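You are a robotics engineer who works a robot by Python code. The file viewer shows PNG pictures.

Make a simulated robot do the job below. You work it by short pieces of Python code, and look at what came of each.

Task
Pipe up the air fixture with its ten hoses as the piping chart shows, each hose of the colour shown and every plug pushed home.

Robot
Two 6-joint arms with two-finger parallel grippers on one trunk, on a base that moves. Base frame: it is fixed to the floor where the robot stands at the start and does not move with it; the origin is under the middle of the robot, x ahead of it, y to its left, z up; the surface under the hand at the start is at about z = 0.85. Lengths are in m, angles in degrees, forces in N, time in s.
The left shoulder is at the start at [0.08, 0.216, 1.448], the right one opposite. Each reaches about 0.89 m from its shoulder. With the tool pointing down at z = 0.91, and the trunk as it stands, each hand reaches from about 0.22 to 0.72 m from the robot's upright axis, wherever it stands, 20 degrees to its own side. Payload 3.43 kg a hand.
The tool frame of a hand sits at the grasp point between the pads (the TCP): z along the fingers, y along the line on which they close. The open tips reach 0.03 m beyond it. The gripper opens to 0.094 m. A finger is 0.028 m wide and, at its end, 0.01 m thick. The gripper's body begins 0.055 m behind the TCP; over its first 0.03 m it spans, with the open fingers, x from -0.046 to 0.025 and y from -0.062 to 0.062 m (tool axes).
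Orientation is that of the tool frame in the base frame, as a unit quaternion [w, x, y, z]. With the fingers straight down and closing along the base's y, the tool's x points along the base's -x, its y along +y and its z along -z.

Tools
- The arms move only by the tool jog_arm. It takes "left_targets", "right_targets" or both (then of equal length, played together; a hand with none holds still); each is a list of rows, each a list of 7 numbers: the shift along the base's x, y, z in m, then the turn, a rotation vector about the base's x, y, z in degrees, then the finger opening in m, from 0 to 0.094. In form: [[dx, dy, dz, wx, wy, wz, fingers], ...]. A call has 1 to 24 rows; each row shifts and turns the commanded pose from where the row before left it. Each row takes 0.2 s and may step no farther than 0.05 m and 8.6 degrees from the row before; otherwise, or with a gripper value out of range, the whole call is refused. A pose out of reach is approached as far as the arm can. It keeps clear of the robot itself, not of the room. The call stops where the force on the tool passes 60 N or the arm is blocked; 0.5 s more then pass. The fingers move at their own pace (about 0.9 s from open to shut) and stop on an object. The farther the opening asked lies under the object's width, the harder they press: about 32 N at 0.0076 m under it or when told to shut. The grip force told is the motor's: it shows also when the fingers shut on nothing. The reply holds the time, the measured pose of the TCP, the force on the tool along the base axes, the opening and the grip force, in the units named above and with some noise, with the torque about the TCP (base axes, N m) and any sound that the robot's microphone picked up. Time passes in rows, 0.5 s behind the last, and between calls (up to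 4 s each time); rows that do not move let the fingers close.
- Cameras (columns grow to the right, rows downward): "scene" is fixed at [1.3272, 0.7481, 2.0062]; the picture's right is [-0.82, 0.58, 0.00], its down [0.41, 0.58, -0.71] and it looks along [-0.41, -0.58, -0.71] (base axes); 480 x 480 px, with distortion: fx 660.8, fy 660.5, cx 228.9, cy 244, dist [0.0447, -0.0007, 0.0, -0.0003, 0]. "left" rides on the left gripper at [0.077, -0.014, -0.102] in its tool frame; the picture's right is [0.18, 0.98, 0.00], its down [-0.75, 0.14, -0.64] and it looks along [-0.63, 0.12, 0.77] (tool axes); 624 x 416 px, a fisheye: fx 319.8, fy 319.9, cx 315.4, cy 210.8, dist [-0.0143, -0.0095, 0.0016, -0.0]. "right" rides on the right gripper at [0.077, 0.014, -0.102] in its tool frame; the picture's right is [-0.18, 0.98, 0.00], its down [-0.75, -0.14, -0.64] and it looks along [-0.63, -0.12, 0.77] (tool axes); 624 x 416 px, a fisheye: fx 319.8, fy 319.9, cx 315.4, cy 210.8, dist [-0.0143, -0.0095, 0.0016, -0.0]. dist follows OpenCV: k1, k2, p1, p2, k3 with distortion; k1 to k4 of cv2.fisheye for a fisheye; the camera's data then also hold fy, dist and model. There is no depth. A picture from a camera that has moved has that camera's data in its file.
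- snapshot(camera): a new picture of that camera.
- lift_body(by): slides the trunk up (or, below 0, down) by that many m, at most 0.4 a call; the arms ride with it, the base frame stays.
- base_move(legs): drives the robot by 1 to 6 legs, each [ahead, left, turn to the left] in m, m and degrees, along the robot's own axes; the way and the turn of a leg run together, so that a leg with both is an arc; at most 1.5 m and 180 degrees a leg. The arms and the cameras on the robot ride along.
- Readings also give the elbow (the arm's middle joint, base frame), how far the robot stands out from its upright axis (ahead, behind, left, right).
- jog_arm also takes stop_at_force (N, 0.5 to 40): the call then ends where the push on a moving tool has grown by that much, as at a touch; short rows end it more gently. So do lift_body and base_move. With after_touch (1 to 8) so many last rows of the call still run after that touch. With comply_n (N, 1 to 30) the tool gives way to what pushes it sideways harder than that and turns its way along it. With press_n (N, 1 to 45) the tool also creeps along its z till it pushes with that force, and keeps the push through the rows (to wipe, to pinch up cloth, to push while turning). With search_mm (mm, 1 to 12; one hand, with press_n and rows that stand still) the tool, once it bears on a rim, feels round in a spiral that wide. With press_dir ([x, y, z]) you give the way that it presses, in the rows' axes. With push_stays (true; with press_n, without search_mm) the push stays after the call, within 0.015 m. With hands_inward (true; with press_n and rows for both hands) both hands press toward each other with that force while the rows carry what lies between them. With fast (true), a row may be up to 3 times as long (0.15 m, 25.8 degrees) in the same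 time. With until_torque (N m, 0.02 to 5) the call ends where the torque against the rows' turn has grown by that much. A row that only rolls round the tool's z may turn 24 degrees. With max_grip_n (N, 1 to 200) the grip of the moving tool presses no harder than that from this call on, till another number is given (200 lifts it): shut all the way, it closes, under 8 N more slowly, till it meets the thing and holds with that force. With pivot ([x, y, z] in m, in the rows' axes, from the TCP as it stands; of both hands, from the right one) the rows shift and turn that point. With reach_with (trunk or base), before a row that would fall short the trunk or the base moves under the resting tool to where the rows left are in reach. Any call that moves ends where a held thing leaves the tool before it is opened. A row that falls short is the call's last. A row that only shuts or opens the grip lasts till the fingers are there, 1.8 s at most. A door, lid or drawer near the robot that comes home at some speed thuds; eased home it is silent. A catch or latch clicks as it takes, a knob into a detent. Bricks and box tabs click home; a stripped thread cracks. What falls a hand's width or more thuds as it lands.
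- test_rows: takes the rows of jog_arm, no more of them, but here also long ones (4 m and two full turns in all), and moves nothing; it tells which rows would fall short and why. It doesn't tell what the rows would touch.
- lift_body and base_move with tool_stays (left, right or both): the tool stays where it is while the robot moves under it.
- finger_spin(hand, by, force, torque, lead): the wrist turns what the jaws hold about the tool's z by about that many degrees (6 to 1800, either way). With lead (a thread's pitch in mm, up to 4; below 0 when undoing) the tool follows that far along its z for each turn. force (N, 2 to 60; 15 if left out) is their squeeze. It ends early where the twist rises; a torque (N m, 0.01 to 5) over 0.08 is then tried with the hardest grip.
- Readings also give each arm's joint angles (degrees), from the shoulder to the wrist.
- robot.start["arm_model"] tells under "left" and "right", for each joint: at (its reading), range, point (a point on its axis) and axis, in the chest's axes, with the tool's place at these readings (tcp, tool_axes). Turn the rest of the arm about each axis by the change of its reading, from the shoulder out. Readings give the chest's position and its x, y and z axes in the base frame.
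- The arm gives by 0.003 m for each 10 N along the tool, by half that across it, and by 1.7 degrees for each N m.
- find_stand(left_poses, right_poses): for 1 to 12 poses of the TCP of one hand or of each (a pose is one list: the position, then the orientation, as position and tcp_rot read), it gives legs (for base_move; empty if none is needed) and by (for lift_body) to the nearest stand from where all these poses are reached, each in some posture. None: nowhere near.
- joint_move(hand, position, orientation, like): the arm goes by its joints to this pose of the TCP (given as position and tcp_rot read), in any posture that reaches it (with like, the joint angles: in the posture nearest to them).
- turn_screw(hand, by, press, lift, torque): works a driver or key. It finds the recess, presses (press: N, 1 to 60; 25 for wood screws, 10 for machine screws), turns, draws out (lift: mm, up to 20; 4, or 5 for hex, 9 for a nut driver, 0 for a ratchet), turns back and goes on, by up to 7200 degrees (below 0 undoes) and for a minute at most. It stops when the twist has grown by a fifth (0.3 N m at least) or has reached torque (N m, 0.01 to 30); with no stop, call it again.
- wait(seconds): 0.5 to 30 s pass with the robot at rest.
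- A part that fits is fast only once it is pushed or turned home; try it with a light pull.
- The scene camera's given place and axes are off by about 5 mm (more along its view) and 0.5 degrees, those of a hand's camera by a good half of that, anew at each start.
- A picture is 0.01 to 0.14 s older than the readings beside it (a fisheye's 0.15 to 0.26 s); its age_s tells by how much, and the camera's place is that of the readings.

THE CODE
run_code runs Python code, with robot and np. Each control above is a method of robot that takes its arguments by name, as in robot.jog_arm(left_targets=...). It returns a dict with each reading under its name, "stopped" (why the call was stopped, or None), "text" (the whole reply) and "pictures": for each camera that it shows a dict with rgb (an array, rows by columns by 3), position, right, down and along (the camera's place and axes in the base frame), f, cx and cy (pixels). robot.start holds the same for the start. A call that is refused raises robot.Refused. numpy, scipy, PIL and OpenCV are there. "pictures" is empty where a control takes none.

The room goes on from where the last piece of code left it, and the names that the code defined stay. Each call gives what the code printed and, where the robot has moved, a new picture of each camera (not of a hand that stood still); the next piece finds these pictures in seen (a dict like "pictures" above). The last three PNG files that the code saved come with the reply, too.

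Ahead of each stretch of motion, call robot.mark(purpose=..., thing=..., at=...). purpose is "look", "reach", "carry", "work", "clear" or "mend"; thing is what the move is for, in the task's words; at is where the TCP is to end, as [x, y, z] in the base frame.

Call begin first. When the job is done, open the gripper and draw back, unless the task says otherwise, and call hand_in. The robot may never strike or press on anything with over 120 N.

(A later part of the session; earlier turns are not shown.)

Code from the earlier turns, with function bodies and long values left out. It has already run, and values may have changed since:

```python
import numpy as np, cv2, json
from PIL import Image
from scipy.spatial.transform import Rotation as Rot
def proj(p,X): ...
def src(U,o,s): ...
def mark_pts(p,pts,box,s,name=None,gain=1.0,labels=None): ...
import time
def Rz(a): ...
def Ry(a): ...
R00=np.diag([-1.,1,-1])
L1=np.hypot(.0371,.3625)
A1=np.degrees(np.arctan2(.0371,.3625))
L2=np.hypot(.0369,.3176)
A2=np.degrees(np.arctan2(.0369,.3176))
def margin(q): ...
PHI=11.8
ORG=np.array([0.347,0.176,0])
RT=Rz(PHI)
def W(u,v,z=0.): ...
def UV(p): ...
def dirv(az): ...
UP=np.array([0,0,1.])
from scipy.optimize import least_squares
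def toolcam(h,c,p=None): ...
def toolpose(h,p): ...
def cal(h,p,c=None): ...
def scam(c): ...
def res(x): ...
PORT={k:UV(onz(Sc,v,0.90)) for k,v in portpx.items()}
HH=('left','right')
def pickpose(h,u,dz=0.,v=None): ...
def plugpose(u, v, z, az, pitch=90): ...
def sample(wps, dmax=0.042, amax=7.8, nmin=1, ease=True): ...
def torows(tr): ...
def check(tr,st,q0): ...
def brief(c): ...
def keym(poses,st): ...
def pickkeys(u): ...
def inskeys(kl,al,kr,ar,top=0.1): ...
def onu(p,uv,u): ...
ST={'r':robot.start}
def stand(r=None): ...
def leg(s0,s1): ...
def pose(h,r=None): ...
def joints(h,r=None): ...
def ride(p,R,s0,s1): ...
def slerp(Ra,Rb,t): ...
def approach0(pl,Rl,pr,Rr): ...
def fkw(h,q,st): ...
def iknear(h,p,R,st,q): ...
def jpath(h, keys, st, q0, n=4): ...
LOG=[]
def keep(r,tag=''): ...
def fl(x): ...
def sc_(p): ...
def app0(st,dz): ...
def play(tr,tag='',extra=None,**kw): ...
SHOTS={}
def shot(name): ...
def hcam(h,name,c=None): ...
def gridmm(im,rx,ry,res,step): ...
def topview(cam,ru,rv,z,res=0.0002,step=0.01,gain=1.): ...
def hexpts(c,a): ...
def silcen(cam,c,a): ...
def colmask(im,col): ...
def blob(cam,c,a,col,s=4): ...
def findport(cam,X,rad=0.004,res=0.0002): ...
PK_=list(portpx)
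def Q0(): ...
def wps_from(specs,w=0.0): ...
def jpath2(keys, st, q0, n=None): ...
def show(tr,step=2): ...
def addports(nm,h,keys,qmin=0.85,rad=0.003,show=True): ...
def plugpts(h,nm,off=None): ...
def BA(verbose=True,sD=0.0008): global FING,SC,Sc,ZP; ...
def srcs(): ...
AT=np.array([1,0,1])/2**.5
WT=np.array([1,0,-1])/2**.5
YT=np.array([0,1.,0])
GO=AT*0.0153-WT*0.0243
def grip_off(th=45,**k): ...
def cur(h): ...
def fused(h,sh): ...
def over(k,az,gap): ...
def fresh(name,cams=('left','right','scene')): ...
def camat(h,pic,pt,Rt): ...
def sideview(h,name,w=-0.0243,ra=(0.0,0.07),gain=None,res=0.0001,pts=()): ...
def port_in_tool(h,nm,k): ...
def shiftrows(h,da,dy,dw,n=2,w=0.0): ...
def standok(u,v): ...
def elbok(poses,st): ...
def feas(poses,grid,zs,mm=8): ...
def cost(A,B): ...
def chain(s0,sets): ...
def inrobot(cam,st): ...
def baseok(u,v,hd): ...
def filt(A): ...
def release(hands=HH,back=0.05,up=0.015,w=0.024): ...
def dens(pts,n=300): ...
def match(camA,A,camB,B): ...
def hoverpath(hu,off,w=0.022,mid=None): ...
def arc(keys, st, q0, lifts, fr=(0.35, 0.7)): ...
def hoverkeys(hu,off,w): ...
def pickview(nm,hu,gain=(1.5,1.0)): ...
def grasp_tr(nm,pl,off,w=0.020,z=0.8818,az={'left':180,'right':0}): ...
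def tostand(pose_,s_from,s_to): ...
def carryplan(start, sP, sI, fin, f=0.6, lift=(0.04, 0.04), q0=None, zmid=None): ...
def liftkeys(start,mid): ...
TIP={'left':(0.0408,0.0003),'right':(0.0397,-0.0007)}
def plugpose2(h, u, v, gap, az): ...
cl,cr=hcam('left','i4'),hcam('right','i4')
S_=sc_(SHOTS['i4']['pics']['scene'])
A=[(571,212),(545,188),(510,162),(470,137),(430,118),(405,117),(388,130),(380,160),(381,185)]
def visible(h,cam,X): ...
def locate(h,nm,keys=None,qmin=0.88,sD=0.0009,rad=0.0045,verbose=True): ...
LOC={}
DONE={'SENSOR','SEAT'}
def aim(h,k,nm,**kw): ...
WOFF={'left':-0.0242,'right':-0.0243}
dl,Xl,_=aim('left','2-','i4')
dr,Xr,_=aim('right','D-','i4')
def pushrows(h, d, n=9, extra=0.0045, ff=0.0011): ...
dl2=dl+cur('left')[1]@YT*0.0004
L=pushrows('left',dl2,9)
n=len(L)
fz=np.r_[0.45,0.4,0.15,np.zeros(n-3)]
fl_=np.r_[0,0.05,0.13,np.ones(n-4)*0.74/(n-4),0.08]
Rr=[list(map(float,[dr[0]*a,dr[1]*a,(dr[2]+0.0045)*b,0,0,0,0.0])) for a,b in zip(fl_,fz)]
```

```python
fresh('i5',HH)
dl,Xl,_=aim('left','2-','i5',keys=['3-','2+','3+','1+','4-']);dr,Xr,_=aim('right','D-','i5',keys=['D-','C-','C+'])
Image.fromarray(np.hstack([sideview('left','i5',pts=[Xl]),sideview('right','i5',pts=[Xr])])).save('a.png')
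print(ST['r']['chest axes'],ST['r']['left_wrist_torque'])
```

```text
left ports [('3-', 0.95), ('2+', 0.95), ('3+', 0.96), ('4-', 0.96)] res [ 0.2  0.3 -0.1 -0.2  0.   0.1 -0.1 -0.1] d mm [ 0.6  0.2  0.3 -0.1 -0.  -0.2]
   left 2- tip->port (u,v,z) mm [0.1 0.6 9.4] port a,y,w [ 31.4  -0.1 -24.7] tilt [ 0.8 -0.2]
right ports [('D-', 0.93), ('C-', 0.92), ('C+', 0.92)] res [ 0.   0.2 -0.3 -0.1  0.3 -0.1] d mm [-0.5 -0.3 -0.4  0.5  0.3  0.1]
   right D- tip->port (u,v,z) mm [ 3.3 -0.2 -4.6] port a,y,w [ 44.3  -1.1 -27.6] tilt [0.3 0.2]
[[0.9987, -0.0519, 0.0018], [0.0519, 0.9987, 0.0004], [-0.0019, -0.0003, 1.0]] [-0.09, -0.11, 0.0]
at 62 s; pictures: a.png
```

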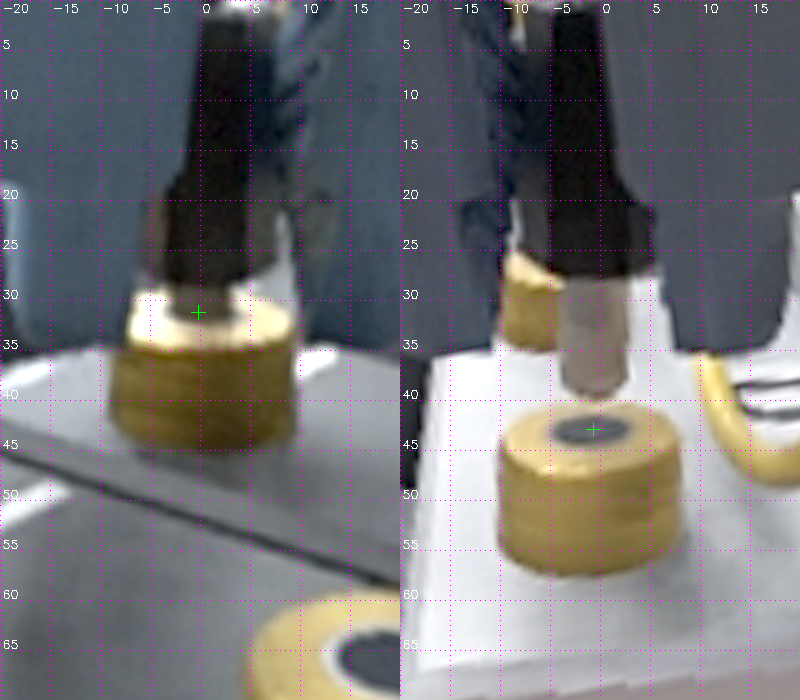

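```python
d=dirv(60)*0.0004
r=keep(robot.jog_arm(left_targets=[[d[0],d[1],-0.002,0,0,0,0.0]]*6,stop_at_force=11),'push')
fresh('i6',HH)
dl,Xl,_=aim('left','2-','i6',keys=['3-','2+','3+','1+','4-']);dr,Xr,_=aim('right','D-','i6',keys=['D-','C-','C+'])
Image.fromarray(np.hstack([sideview('left','i6',pts=[Xl]),sideview('right','i6',pts=[Xr])])).save('a.png')
print(ST['r']['chest axes'])
```

```text
push t=63.6 stopped=stopped in row 6 (left hand): the force on the tool changed by as much as was asked; the commanded pose now lies on the row's line, as far along as the tool got
  left uvz=[0.5643 0.1261 0.9382] F=[-9.7, -1.5, 6.9] w=0.0143 g=31.8 q=[ 20.  58.  22.  40. -53. -63.]
  right uvz=[0.3116 0.2424 0.9569] F=[0.2, -0.5, 0.1] w=0.0146 g=32.3 q=[-42.  29.  82. -13. -67.  17.]
  stand=[-0.3146  0.275  75.2134  1.326 ]
  left joints allow a turn about the tool's z of: [110.0, -240.0]
  heard: snap
  stops so far: 1
  stopped in row 6 (left hand): the force on the tool changed by as much as was asked; the commanded pose now lies on the row's line, as far along as the tool got
left ports [('2+', 0.91), ('3+', 0.94), ('4-', 0.97)] res [ 0.2 -0.1 -0.1  0.1 -0.   0. ] d mm [-0.8 -0.6  0.3 -0.1  0.2  0.3]
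   left 2- tip->port (u,v,z) mm [-1.1  0.2 14.2] port a,y,w [ 26.5  -0.6 -23.8] tilt [ 0.8 -0.9]
right ports [('D-', 0.92), ('C-', 0.93), ('C+', 0.9)] res [-0.1  0.2 -0.2 -0.1  0.7 -0.3] d mm [ 1.7 -0.3 -1.7  0.6  0.4  0.4]
   right D- tip->port (u,v,z) mm [ 1.3 -1.1 -3.7] port a,y,w [ 43.4   0.1 -25.8] tilt [0.3 0.2]
[[0.9986, -0.0521, 0.0027], [0.0521, 0.9986, 0.0007], [-0.0028, -0.0006, 1.0]]
at 64 s; pictures: scene, left, a.png
```

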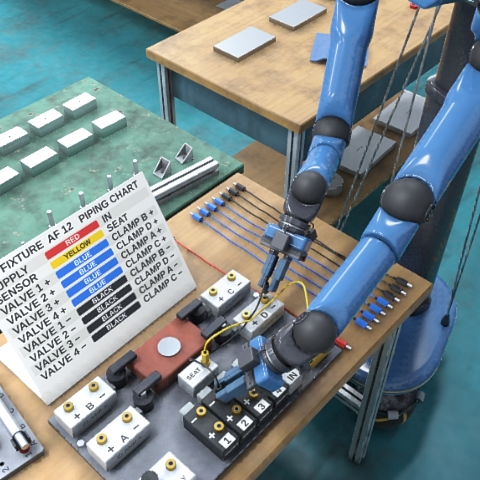

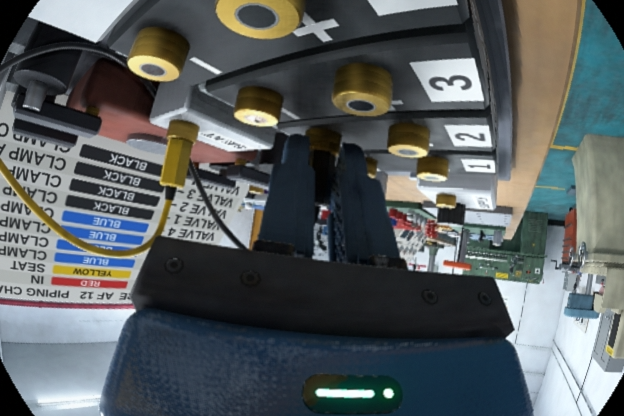

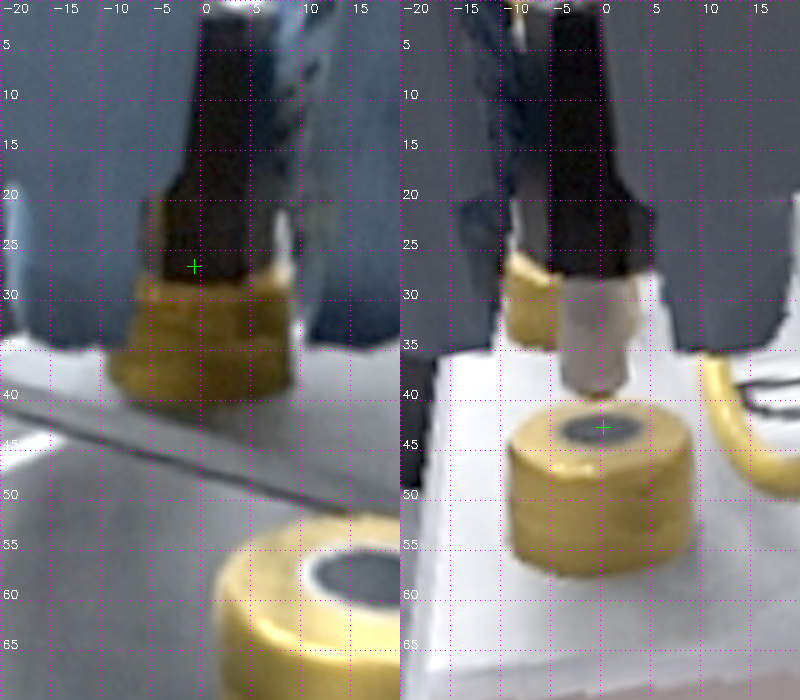

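```python
DONE.add('2-')
robot.mark(purpose='clear',thing='black plug in VALVE 2 -',at=fl(pose('left')[0]-0.05*pose('left')[1][:,2]+UP*0.015))
r=keep(robot.jog_arm(**release(('left',))),'release');print(r['chest axes'])
```

```text
release t=66.5 stopped=None
  left uvz=[0.5389 0.1029 0.9831] F=[-0.1, 0.0, -0.3] w=0.0233 g=0.1 q=[ 22.  47.  53.  34. -70. -51.]
  right uvz=[0.315  0.2427 0.9544] F=[1.1, -0.1, 0.5] w=0.0145 g=32.4 q=[-42.  29.  82. -13. -67.  17.]
  stand=[-0.3099  0.2756 75.2191  1.3258]
  left joints allow a turn about the tool's z of: [120.0, -220.0]
  stops so far: 1
[[0.9986, -0.052, -0.0004], [0.052, 0.9986, -0.0001], [0.0004, 0.0001, 1.0]]
at 67 s; pictures: scene, left
```

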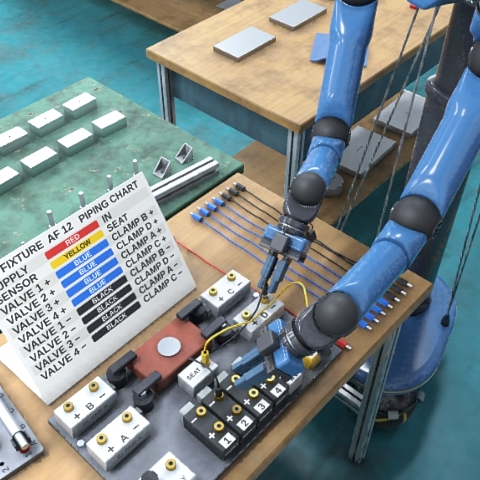

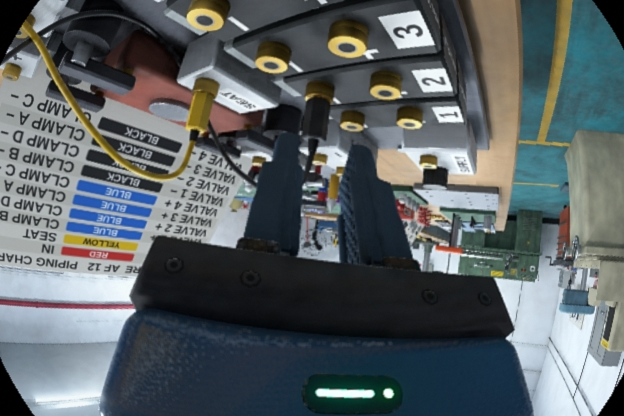

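```python
fresh('i7',('right',))
dr,Xr,_=aim('right','D-','i7',keys=['D-','C-','C+'])
Image.fromarray(sideview('right','i7',pts=[Xr])).save('a.png')
```

```text
right ports [('D-', 0.91), ('C+', 0.92)] res [-0.   0.1  0.  -0.2] d mm [ 0.6  0.6 -0.3  0.4  0.3 -0. ]
   right D- tip->port (u,v,z) mm [-1.2 -0.4 -2.6] port a,y,w [ 42.3  -0.1 -23.2] tilt [0.2 0.1]
at 67 s; pictures: a.png
```

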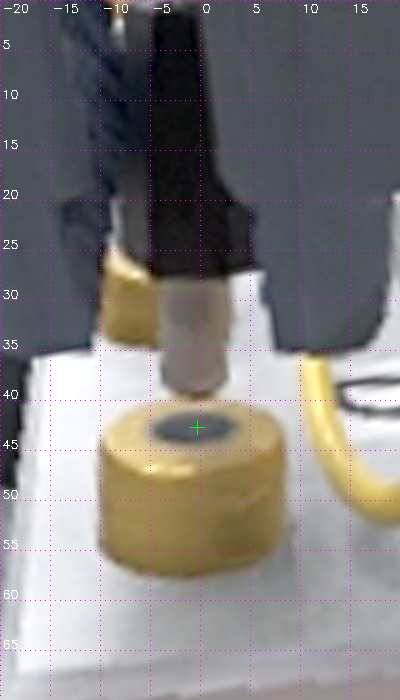

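```python
def pushrows(d,extra=0.013):
    gap=-d[2];rows=[]
    n1=max(1,int(np.ceil((gap-0.0015)/0.0048)))
    for i in range(n1): rows.append(np.r_[d[:2]*([0.7,0.3]+[0]*9)[i] if n1>1 else d[:2],-(gap-0.0015)/n1])
    rows+=[np.array([0,0,-0.0035])]*2
    rest=0.0122+extra-0.0055;n2=int(np.ceil(rest/0.0026))
    rows+=[np.array([0,0,-rest/n2])]*n2
    return [list(map(float,np.r_[x,0,0,0,0.0])) for x in rows]
def push(h,k,d,col,F=20):
    robot.mark(purpose='work',thing='%s plug into %s'%(col,NAME(k)),at=fl(pose(h)[0]+d-UP*0.0122))
    r=keep(robot.jog_arm(**{h+'_targets':pushrows(d)},stop_at_force=F),'push '+k)
    print('  home z',0.9122+TIP[h][0]-0.0122,'torque',r[h+'_wrist_torque'])
    if 'snap' in str(r.get('heard')): DONE.add(k)
    return r
def NAME(k): return k if k[0] in 'SI' else ('VALVE ' if k[0].isdigit() else 'CLAMP ')+k[0]+' '+k[1]
r=push('right','D-',dr*[0.7,0.0,1],'black')
fresh('i8',('right',));Image.fromarray(sideview('right','i8',ra=(-0.01,0.06))).save('a.png')
```

```text
push D- t=69.6 stopped=stopped in row 11 (right hand): the force on the tool changed by as much as was asked; the commanded pose now lies on the row's line, as far along as the tool got
  left uvz=[0.5375 0.1024 0.9834] F=[-0.1, 0.1, 0.0] w=0.0233 g=0.0 q=[ 22.  47.  53.  35. -70. -51.]
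  right uvz=[0.3144 0.2428 0.9393] F=[0.5, -1.0, 3.8] w=0.0145 g=32.0 q=[-42.  28.  80. -14. -64.  18.]
  stand=[-0.3117  0.2755 75.2191  1.3247]
  right joints allow a turn about the tool's z of: [150.0, -190.0]
  stops so far: 1
  stopped in row 11 (right hand): the force on the tool changed by as much as was asked; the commanded pose now lies on the row's line, as far along as the tool got
  home z 0.9397 torque [-0.03, -0.06, -0.07]
at 70 s; pictures: scene, right, a.png
```

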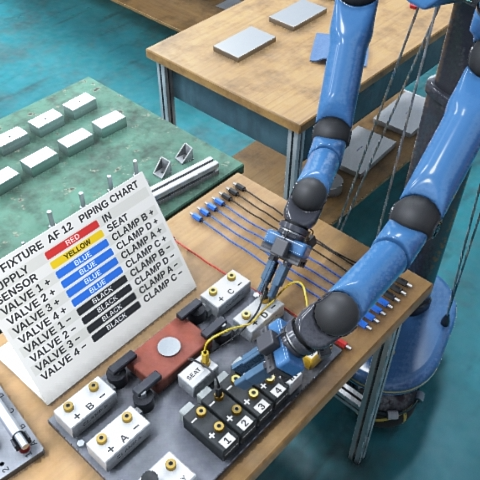

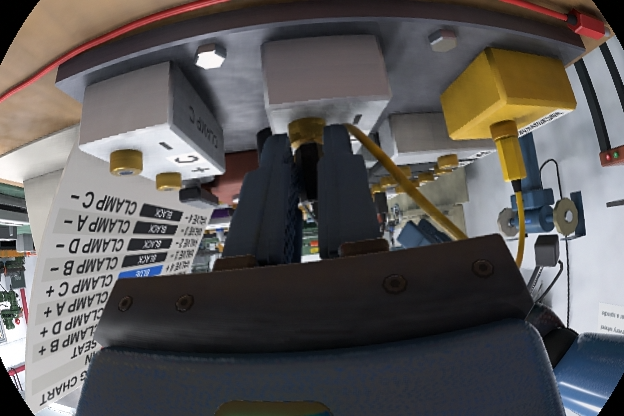

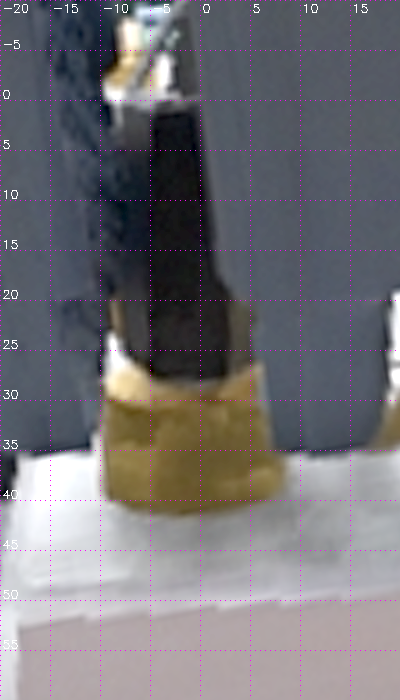

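```python
fresh('i8');cl,cr=hcam('left','i8'),hcam('right','i8');S_=sc_(SHOTS['i8']['pics']['scene'])
pt,Rt=fused('right',SHOTS['i8'])
cor=[pt+Rt@[0.014,y,0.03] for y in(0.0073,0.017,-0.0073,-0.017)]
print([UV(c) for c in cor])
mark_pts(cr,cor,(260,95,400,185),9,'a.png',gain=1.5)
mark_pts(S_,cor,(220,260,310,340),12,'b.png',gain=1.2)
print(proj(cl,cor))
```

```text
[array([0.3247, 0.2333, 0.9084]), array([0.323 , 0.2238, 0.9083]), array([0.3272, 0.2477, 0.9084]), array([0.3289, 0.2572, 0.9085])]
[[-59.1085  -3.8603]
 [-61.4742 -12.0423]
 [-55.5171   7.4935]
 [-53.1384  14.4532]]
at 70 s; pictures: a.png, b.png
```

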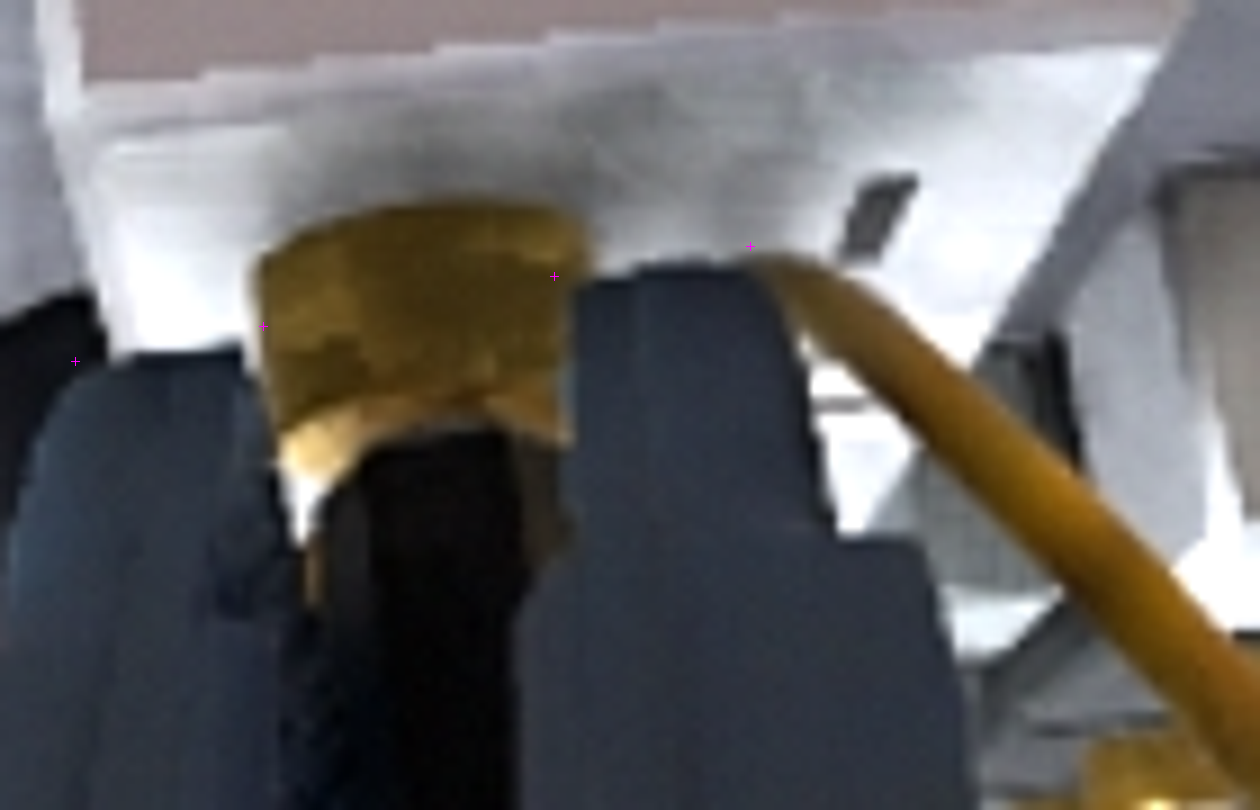

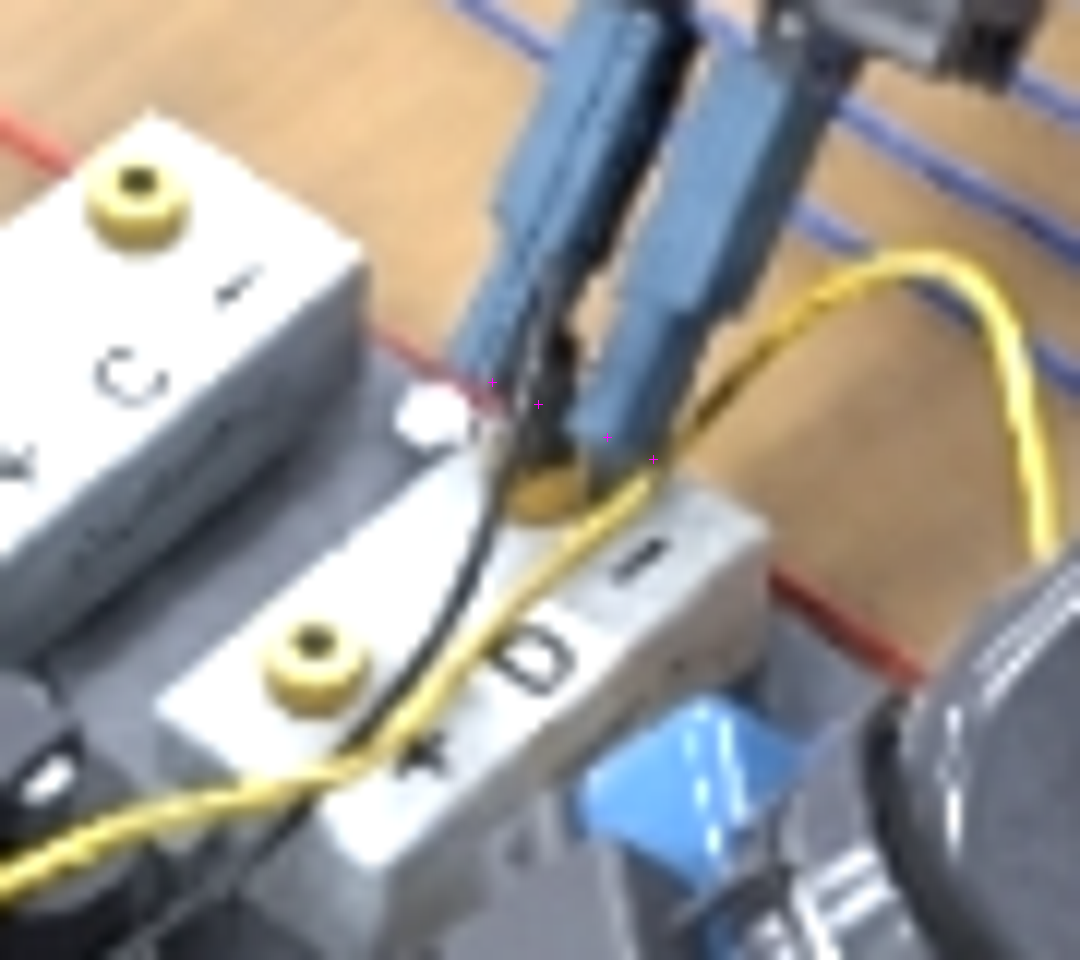

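```python
r=keep(robot.jog_arm(right_targets=[[0,0,-0.0025,0,0,0,0.0]]*6,stop_at_force=23),'push')
fresh('i9',('right',));Image.fromarray(sideview('right','i9',ra=(-0.01,0.06))).save('a.png')
```

```text
push t=71.1 stopped=None
  left uvz=[0.5363 0.1034 0.9873] F=[0.4, 0.7, 0.4] w=0.0233 g=0.0 q=[ 22.  47.  53.  35. -69. -51.]
  right uvz=[0.3139 0.2433 0.9399] F=[-1.2, -2.9, 25.9] w=0.0145 g=31.8 q=[-42.  27.  80. -14. -62.  18.]
  stand=[-0.3152  0.275  75.2134  1.324 ]
  right joints allow a turn about the tool's z of: [150.0, -190.0]
  stops so far: 1
at 71 s; pictures: scene, a.png
```

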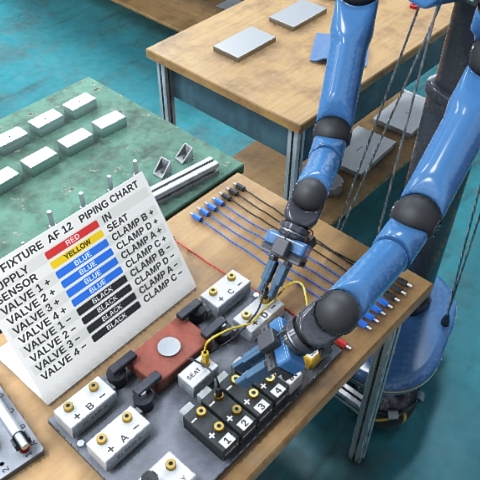

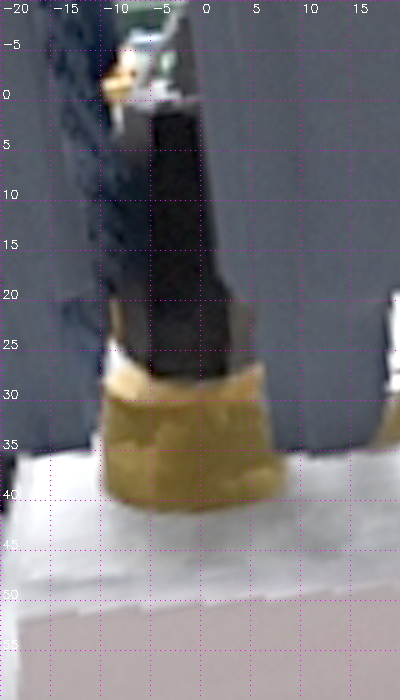

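```python
for tag,r in LOG:
    if tag in('home','push') :
        for h in HH:
            F=np.array(r[h+'_contact_force']);M=np.array(r[h+'_wrist_torque'])
            if F[2]>8:
                R=pose(h,r)[1];Ft=R.T@F;Mt=R.T@M;Fa,Fy,Fw=Ft@AT,Ft@YT,Ft@WT;Ma,My,Mw=Mt@AT,Mt@YT,Mt@WT
                A_=np.array([np.cross(YT,Ft),np.cross(WT,Ft)]).T;s=np.linalg.lstsq(A_,Mt-np.cross(AT*0.03,Ft),rcond=None)[0]
                print(tag,r['time_s'],h,F,M,'load at y,w (mm)',s*1000)
```

```text
home 32.1 right [-4.6 -2.8 12.6] [ 0.08 -0.07  0.03] load at y,w (mm) [  2.8939 -20.5743]
push 61.7 left [-4.8 -0.2 10.7] [-0.09 -0.11  0.  ] load at y,w (mm) [  5.3476 -23.3111]
push 71.1 right [-1.2 -2.9 25.9] [-0.02 -0.43 -0.12] load at y,w (mm) [ -4.5269 -16.5801]
at 71 s; pictures: none, as the robot has not moved
```

```python
robot.mark(purpose='mend',thing='black plug in CLAMP D -',at=fl(pose('right')[0]+UP*0.003))
rows=[[0,0,0.007,0,0,0,0.0],[0,0,0.007,0,0,0,0.0],[0,0,0,0,0,0,0.019],[0,0,0,0,0,0,0.019],[0,0,0.005,0,0,0,0.019],[0,0,0,0,0,0,0.019],[0,0,0,0,0,0,0.0],[0,0,0,0,0,0,0.0]]
r=keep(robot.jog_arm(right_targets=rows),'regrip')
robot.mark(purpose='work',thing='black plug into CLAMP D -',at=fl(pose('right')[0]-UP*0.002))
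r=keep(robot.jog_arm(right_targets=[[0,0,-0.0025,0,0,0,0.0]]*6,stop_at_force=20),'push')
fresh('i9',('right',));Image.fromarray(sideview('right','i9',ra=(-0.01,0.06))).save('a.png')
```

```text
regrip t=74.4 stopped=None
  left uvz=[0.54   0.1027 0.9825] F=[-0.2, -0.3, 0.0] w=0.0233 g=0.1 q=[ 22.  47.  53.  35. -70. -51.]
  right uvz=[0.3129 0.2424 0.9426] F=[3.3, 0.0, 0.3] w=0.0145 g=32.2 q=[-42.  28.  80. -14. -65.  18.]
  stand=[-0.3102  0.2753 75.2134  1.3249]
  left_mean force: [-0.17, -0.06, 0.02]
  right_mean force: [0.58, -0.32, 0.15]
  right joints allow a turn about the tool's z of: [150.0, -190.0]
  heard: snap
  stops so far: 1
push t=75.9 stopped=None
  left uvz=[0.5381 0.1038 0.9864] F=[0.6, -0.3, -0.2] w=0.0233 g=0.1 q=[ 22.  47.  53.  35. -70. -51.]
  right uvz=[0.3131 0.2417 0.9399] F=[2.1, -3.5, 17.6] w=0.0145 g=31.8 q=[-42.  27.  80. -14. -62.  18.]
  stand=[-0.315   0.2765 75.2077  1.3259]
  right joints allow a turn about the tool's z of: [150.0, -190.0]
  stops so far: 1
at 76 s; pictures: scene, a.png
```

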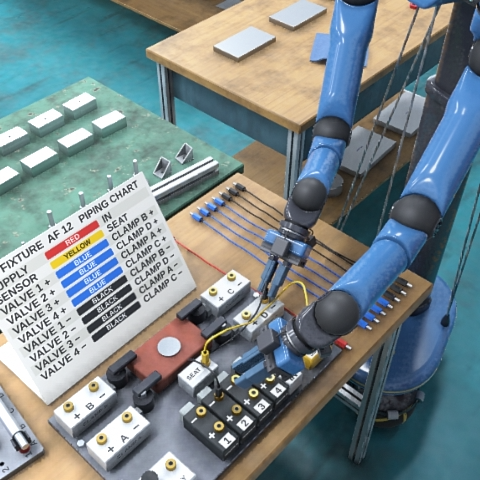

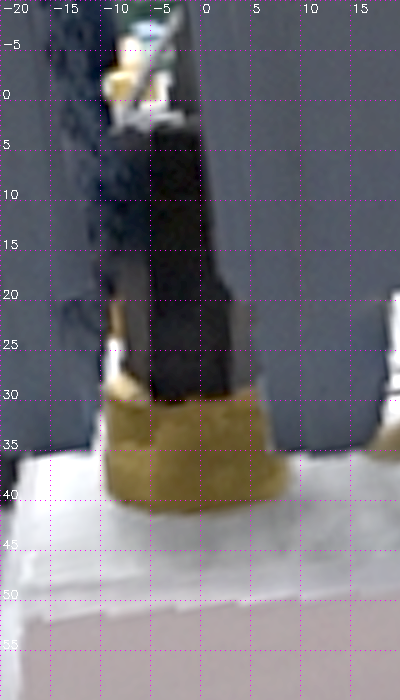

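```python
DONE.add('D-')
def release(hands=HH,back=0.05,up=0.015,w=0.024,relax=0.0):
    rows={}
    for h in hands:
        z=cur(h)[1][:,2];d=-z*back+UP*up
        rows[h+'_targets']=[[0,0,relax,0,0,0,w],[0,0,0,0,0,0,w]]+[list(map(float,np.r_[d*f,0,0,0,w])) for f in(0.3,0.45,0.25)]
    return rows
robot.mark(purpose='clear',thing='black plug in CLAMP D -',at=fl(pose('right')[0]-0.05*pose('right')[1][:,2]+UP*0.015))
r=keep(robot.jog_arm(**release(('right',),relax=0.012)),'release')
robot.mark(purpose='reach',thing='blue hose',at=fl(pickpose('left',0.213)[0]))
r=keep(robot.lift_body(by=1.45-1.325),'trunk')
```

```text
release t=77.3 stopped=None
  left uvz=[0.5388 0.1021 0.9837] F=[-0.3, 0.6, -0.3] w=0.0233 g=0.1 q=[ 22.  47.  53.  35. -70. -51.]
  right uvz=[0.2759 0.2474 0.9906] F=[0.5, -0.3, 0.7] w=0.0236 g=0.1 q=[-43.  24.  95. -13. -76.  17.]
  stand=[-0.3102  0.2754 75.2191  1.3256]
  right joints allow a turn about the tool's z of: [150.0, -180.0]
  stops so far: 1
trunk t=79.3 stopped=None
  left uvz=[0.5389 0.1035 1.1085] F=[0.0, 0.0, -0.8] w=0.0233 g=0.0 q=[ 22.  47.  53.  35. -70. -51.]
  right uvz=[0.2772 0.2489 1.1127] F=[0.0, 0.2, -0.5] w=0.0236 g=0.2 q=[-43.  25.  94. -13. -76.  17.]
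  stand=[-0.3096  0.2753 75.2191  1.4492]
  stops so far: 1
at 79 s; pictures: scene, right, left
```

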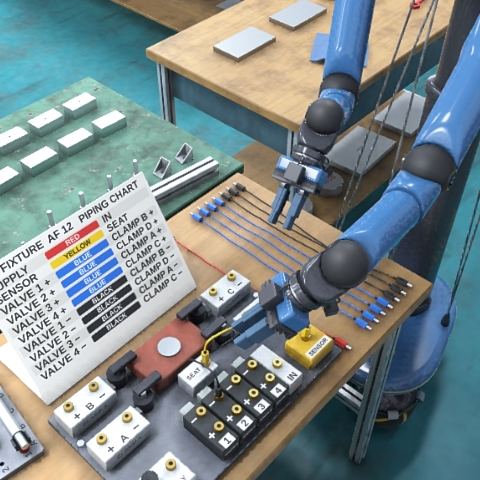

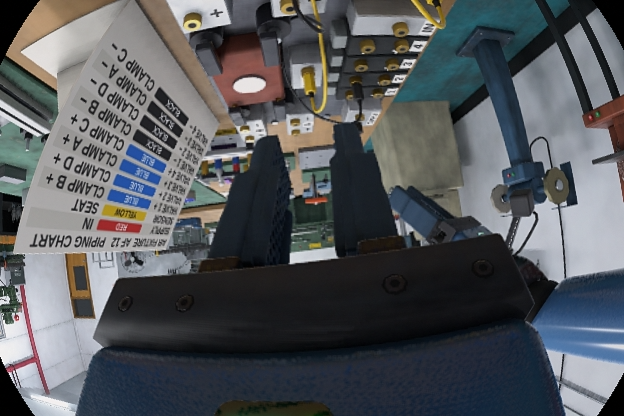

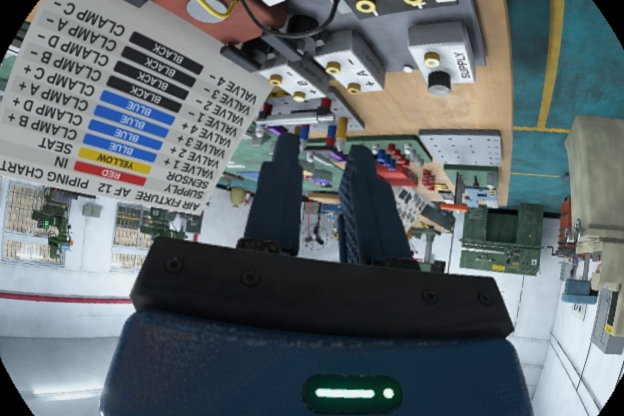

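```python
def handpts(h):
    s=-1 if h=='left' else 1
    p=[[x,y,z] for x in(-.014,.014) for y in(-.022,.022) for z in(.03,0.0)]+[[x,y,-.03] for x in(-.014,.014) for y in(-.03,.03)]
    p+=[[x,y,z] for x in(-.025,.025) for y in(-.048,0,.048) for z in(-.055,-.105)]+[[-.046,y,z] for y in(-.018,.018) for z in(-.055,-.09)]
    p+=[[0.082+dx,s*0.015+dy,-0.11+dz] for dx in(-.017,.017) for dy in(-.017,.017) for dz in(-.015,.015)]
    p+=[[0.042*np.cos(t),0.042*np.sin(t),z] for t in np.arange(0,6.28,0.785) for z in(-.14,-.205)]
    return np.array(p)
HP={h:handpts(h) for h in HH}
def uvz(X): q=(X-ORG)@RT; return q*[1,-1,1]
def boxd(Q,lo,hi): return np.linalg.norm(np.maximum(0,np.maximum(np.array(lo)-Q,Q-np.array(hi))),axis=1)-np.maximum(0,np.minimum(Q-np.array(lo),np.array(hi)-Q).min(1))
def clear(tr,skip=0,ex=(),top=1.0):
    out={}
    for h,(ps,Rs,ws) in tr.items():
        Q=np.concatenate([uvz(p+HP[h]@R.T) for p,R in zip(ps[skip:],Rs.as_matrix()[skip:])])
        a=np.array([0.4076,0.851]);b=np.array([0.5587,1.11]);t=np.clip((Q[:,1:]-a)@(b-a)/((b-a)@(b-a)),0,1)
        ch=np.hypot(np.linalg.norm(Q[:,1:]-a-t[:,None]*(b-a),axis=1),np.maximum(0,np.maximum(0.3825-Q[:,0],Q[:,0]-0.81)))
        pl={k:boxd(Q,PORT[k]-[.008,.008,0],np.r_[PORT[k][:2]+.008,top]).min() for k in DONE if k not in ex};k=min(pl,key=pl.get)
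        out[h]=dict(table=round(Q[:,2].min()-0.865,3),fix=round(boxd(Q,(0.31,0.06,0),(0.83,0.36,0.915)).min(),3),chart=round(ch.min(),3),plug=(k,round(pl[k],3)))
    return out
def tohover(hu,off,lifts,w=0.020,fr=(0.35,0.7)):
    k=arc(hoverkeys(hu,off,w),stand(),Q0(),lifts,fr)
    tr=sample(jpath2(k,stand(),Q0()));c=check(tr,stand(),Q0());print(len(tr['left'][0]),brief(c));show(tr,3);print(clear(tr));return tr,c
HV={'left':0.0675,'right':0.573}
tr,c=tohover({'left':0.211,'right':0.2148},0.0017,{'left':(0.06,0.07),'right':(0.02,0.03)})
```

```text
18 {'m': np.float64(8.97), 'mm': {'left': np.float64(9.0), 'right': np.float64(23.0)}, 'jump': np.float64(6.33), 'gap': np.float64(0.18), 'elb': np.float64(1.1), 'sing': np.float64(69.68), 'qe': {'left': array([  -5.,    9.,   82.,  -44., -105.,  -77.]), 'right': array([-25.,  28.,  55., -44., -92., -78.])}}
0 [0.558 0.119 1.094] [0.301 0.245 1.097] span 0.286
3 [0.503 0.142 1.054] [0.309 0.298 1.062] span 0.249
6 [0.437 0.144 1.012] [0.306 0.363 1.023] span 0.255
9 [0.368 0.13  0.987] [0.289 0.427 0.991] span 0.308
12 [0.302 0.108 0.954] [0.267 0.49  0.96 ] span 0.384
15 [0.241 0.081 0.917] [0.236 0.548 0.92 ] span 0.467
17 [0.213 0.068 0.902] [0.217 0.573 0.902] span 0.506
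{'left': {'table': np.float64(0.03), 'fix': np.float64(0.023), 'chart': np.float64(0.276), 'plug': ('SENSOR', np.float64(0.003))}, 'right': {'table': np.float64(0.03), 'fix': np.float64(0.08), 'chart': np.float64(0.085), 'plug': ('D-', np.float64(0.068))}}
at 79 s; pictures: none, as the robot has not moved
```

```python
def V(du,dv,dz): return RT@np.array([du,-dv,dz])
tr,c=tohover({'left':0.211,'right':0.2148},0.0017,{'left':(V(0,-0.05,0.07),V(-0.035,-0.05,0.10)),'right':(0.02,0.03)})
print(clear(tr,top=1.02))
```

```text
18 {'m': np.float64(3.23), 'mm': {'left': np.float64(3.0), 'right': np.float64(23.0)}, 'jump': np.float64(6.33), 'gap': np.float64(0.19), 'elb': np.float64(1.1), 'sing': np.float64(69.68), 'qe': {'left': array([  -5.,    9.,   82.,  -44., -105.,  -77.]), 'right': array([-25.,  28.,  55., -44., -92., -78.])}}
0 [0.558 0.119 1.094] [0.301 0.245 1.097] span 0.286
3 [0.505 0.111 1.058] [0.309 0.298 1.062] span 0.271
6 [0.437 0.093 1.022] [0.306 0.363 1.023] span 0.299
9 [0.345 0.073 1.006] [0.289 0.427 0.991] span 0.359
12 [0.268 0.061 0.985] [0.267 0.49  0.96 ] span 0.430
15 [0.227 0.064 0.932] [0.236 0.548 0.92 ] span 0.484
17 [0.213 0.068 0.902] [0.217 0.573 0.902] span 0.506
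{'left': {'table': np.float64(0.03), 'fix': np.float64(0.058), 'chart': np.float64(0.276), 'plug': ('SENSOR', np.float64(0.009))}, 'right': {'table': np.float64(0.03), 'fix': np.float64(0.08), 'chart': np.float64(0.085), 'plug': ('D-', np.float64(0.068))}}
{'left': {'table': np.float64(0.03), 'fix': np.float64(0.058), 'chart': np.float64(0.276), 'plug': ('SENSOR', np.float64(0.009))}, 'right': {'table': np.float64(0.03), 'fix': np.float64(0.08), 'chart': np.float64(0.085), 'plug': ('D-', np.float64(0.052))}}
at 79 s; pictures: none, as the robot has not moved
```

```python
from scipy.optimize import minimize
def fkall(h,q,st):
    s=1 if h=='left' else -1
    R1=Rz(PHI-90+st[2]+s*q[0]);sh=W(st[0],st[1],st[3])+Rz(PHI-90+st[2])@[0.0796,0.2156*s,0.0002]
    a=np.radians(q[1]+A1);b=np.radians(q[1]+q[2]-A2)
    el=sh+R1@[L1*np.sin(a),0,-L1*np.cos(a)];wr=el+R1@[L2*np.sin(b),0,-L2*np.cos(b)]
    R=R1@Ry(-(q[1]+q[2]))@Rz(s*q[3])@Ry(-q[4])@Rz(s*q[5])@R00
    return wr+0.205*R[:,2],R,el,wr
EXTRA=[]   # extra obstacle boxes (lo,hi) in uvz
def obsd(Q,top=1.0,ex=()):
    a=np.array([0.4076,0.851]);b=np.array([0.5587,1.11]);t=np.clip((Q[:,1:]-a)@(b-a)/((b-a)@(b-a)),0,1)
    d=np.hypot(np.linalg.norm(Q[:,1:]-a-t[:,None]*(b-a),axis=1),np.maximum(0,np.maximum(0.3825-Q[:,0],Q[:,0]-0.81)))-0.01
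    d=np.minimum(d,Q[:,2]-0.865);d=np.minimum(d,boxd(Q,(0.31,0.06,0),(0.83,0.36,0.915)))
    for k in DONE:
        if k not in ex: d=np.minimum(d,boxd(Q,PORT[k]-[.012,.012,0.1],np.r_[PORT[k][:2]+.012,top]))
    for lo,hi in EXTRA: d=np.minimum(d,boxd(Q,lo,hi))
    return d
def bend(h,qa,qb,st,want=0.035,zmin=None,ex=(),n=15,mm=8):
    # joint path qa->qb plus two smooth bumps, optimised
    t=np.linspace(0,1,n);B=np.array([np.sin(np.pi*t),np.sin(2*np.pi*t)]).T
    def path(x): return qa+(qb-qa)*t[:,None]+B@x.reshape(2,6)
    def dist(q): p,R,el,wr=fkall(h,q,st); return obsd(uvz(p+HP[h]@R.T),ex=ex).min(),p,R,el
    d0,d1=dist(qa)[0],dist(qb)[0];need=np.minimum(want,np.minimum(d0+0.15*t,d1+0.15*(1-t)))
    m0=min(mm,margin(qa),margin(qb))
    def f(x):
        Qs=path(x);c=0.0004*(x**2).sum();ps=[]
        for i,q in enumerate(Qs):
            d,p,R,el=dist(q);ps.append(p);c+=(max(0,need[i]-d)/0.01)**2+(max(0,m0-margin(q))/2)**2+(max(0,1.0-el[2])/0.01)**2
            if zmin is not None: c+=(max(0,zmin(t[i],uvz(p+R@GO))-(p+R@GO)[2])/0.015)**2
        return c+30*np.linalg.norm(np.diff(ps,axis=0),axis=1).sum()
    x=minimize(f,np.zeros(12),method='L-BFGS-B',options=dict(maxiter=40,eps=0.05)).x
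    return path(x)
def route(keys,st=None,q0=None,**kw):
    # keys {hand:[(p,R,w),...]}: the last leg is bent round obstacles; earlier keys are kept
    st=st or stand();q0=q0 or Q0();wp={}
    for h in keys:
        q=q0[h];qs=[]
        for p,R,w in keys[h]: q=iknear(h,p,R,st,q);qs.append(q)
        kk={k:(v[h] if isinstance(v,dict) else v) for k,v in kw.items()}
        Qs=bend(h,qs[-2],qs[-1],st,**kk)
        wp[h]=keys[h][:-1]+[fkall(h,q,st)[:2]+(keys[h][-1][2],) for q in Qs[1:-1]]+keys[h][-1:]
    tr=sample(wp);c=check(tr,st,q0);print(len(tr[h][0]),brief(c));show(tr,3);print({h:{k:(float(v) if not isinstance(v,tuple) else (v[0],float(v[1]))) for k,v in d.items()} for h,d in clear(tr).items()});return tr,c
print(fkall('right',joints('right'),stand())[0],pose('right')[0])
EXTRA=[((0.29,0.11,0.8),(0.36,0.24,1.0))]
t0=time.time();tr,c=route(hoverkeys({'left':0.211,'right':0.2148},0.0017,0.020));print(time.time()-t0)
```

```text
[ 0.6697 -0.0108  1.1127] [ 0.6692 -0.011   1.1127]
22 {'m': np.float64(9.77), 'mm': {'left': np.float64(10.0), 'right': np.float64(21.0)}, 'jump': np.float64(8.04), 'gap': np.float64(0.19), 'elb': np.float64(1.09), 'sing': np.float64(69.68), 'qe': {'left': array([  -5.,    9.,   82.,  -44., -105.,  -77.]), 'right': array([-25.,  28.,  55., -44., -92., -78.])}}
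0 [0.558 0.119 1.094] [0.301 0.245 1.097] span 0.286
3 [0.516 0.099 1.049] [0.295 0.284 1.071] span 0.290
6 [0.444 0.058 1.005] [0.281 0.35  1.03 ] span 0.335
9 [0.357 0.043 0.971] [0.264 0.423 0.985] span 0.391
12 [0.264 0.056 0.95 ] [0.245 0.487 0.947] span 0.432
15 [0.214 0.063 0.922] [0.229 0.537 0.92 ] span 0.474
18 [0.21  0.063 0.905] [0.221 0.559 0.909] span 0.496
21 [0.213 0.068 0.902] [0.217 0.573 0.902] span 0.506
{'left': {'table': 0.029, 'fix': 0.042, 'chart': 0.276, 'plug': ('SENSOR', 0.038)}, 'right': {'table': 0.03, 'fix': 0.087, 'chart': 0.108, 'plug': ('D-', 0.076)}}
21.90653657913208
at 79 s; pictures: none, as the robot has not moved
```

```python
r=play(tr,'hover')
```

```text
hover t=84.0 stopped=None
  left uvz=[0.2122 0.0825 0.9262] F=[0.2, -0.3, -0.3] w=0.0209 g=0.1 q=[  -5.   10.   82.  -44. -105.  -77.]
  right uvz=[0.2156 0.5562 0.9273] F=[0.1, -1.1, 0.0] w=0.0198 g=0.1 q=[-25.  28.  55. -44. -93. -78.]
  stand=[-0.3096  0.2753 75.2252  1.4492]
  left joints allow a turn about the tool's z of: [90.0, -250.0]
  right joints allow a turn about the tool's z of: [250.0, -90.0]
  stops so far: 1
at 84 s; pictures: scene, right, left
```

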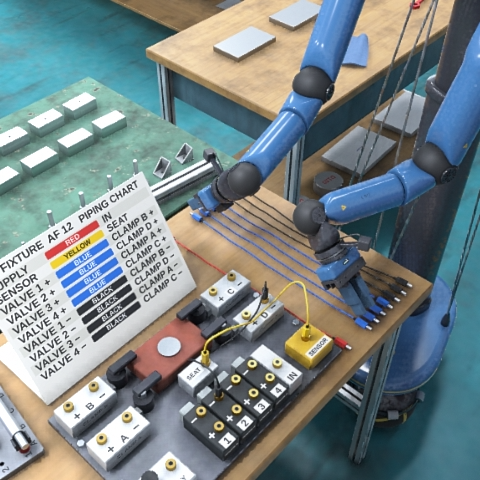

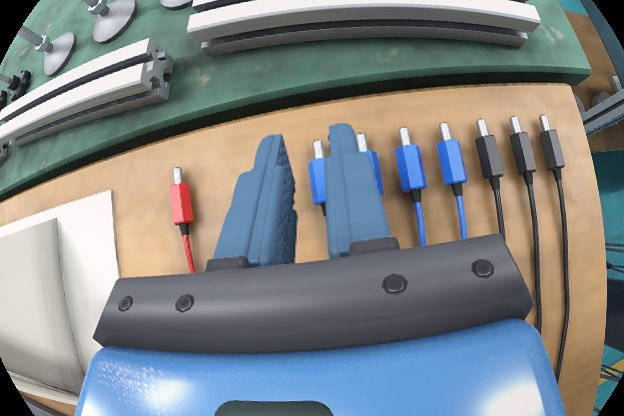

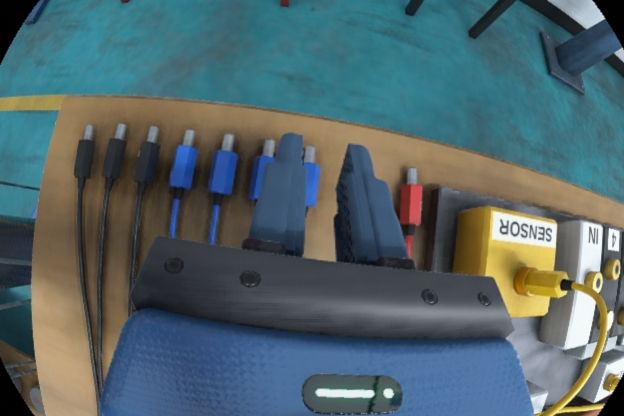

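```python
fresh('h3');pickview('h3',0.21)
mark_pts(sc_(SHOTS['h3']['pics']['scene']),[],(150,250,350,430),6,'b.png',gain=1.1)
```

```text
left tcp [0.2124 0.0821 0.9263]
right tcp [0.2155 0.5566 0.9276]
at 84 s; pictures: a.png, b.png
```

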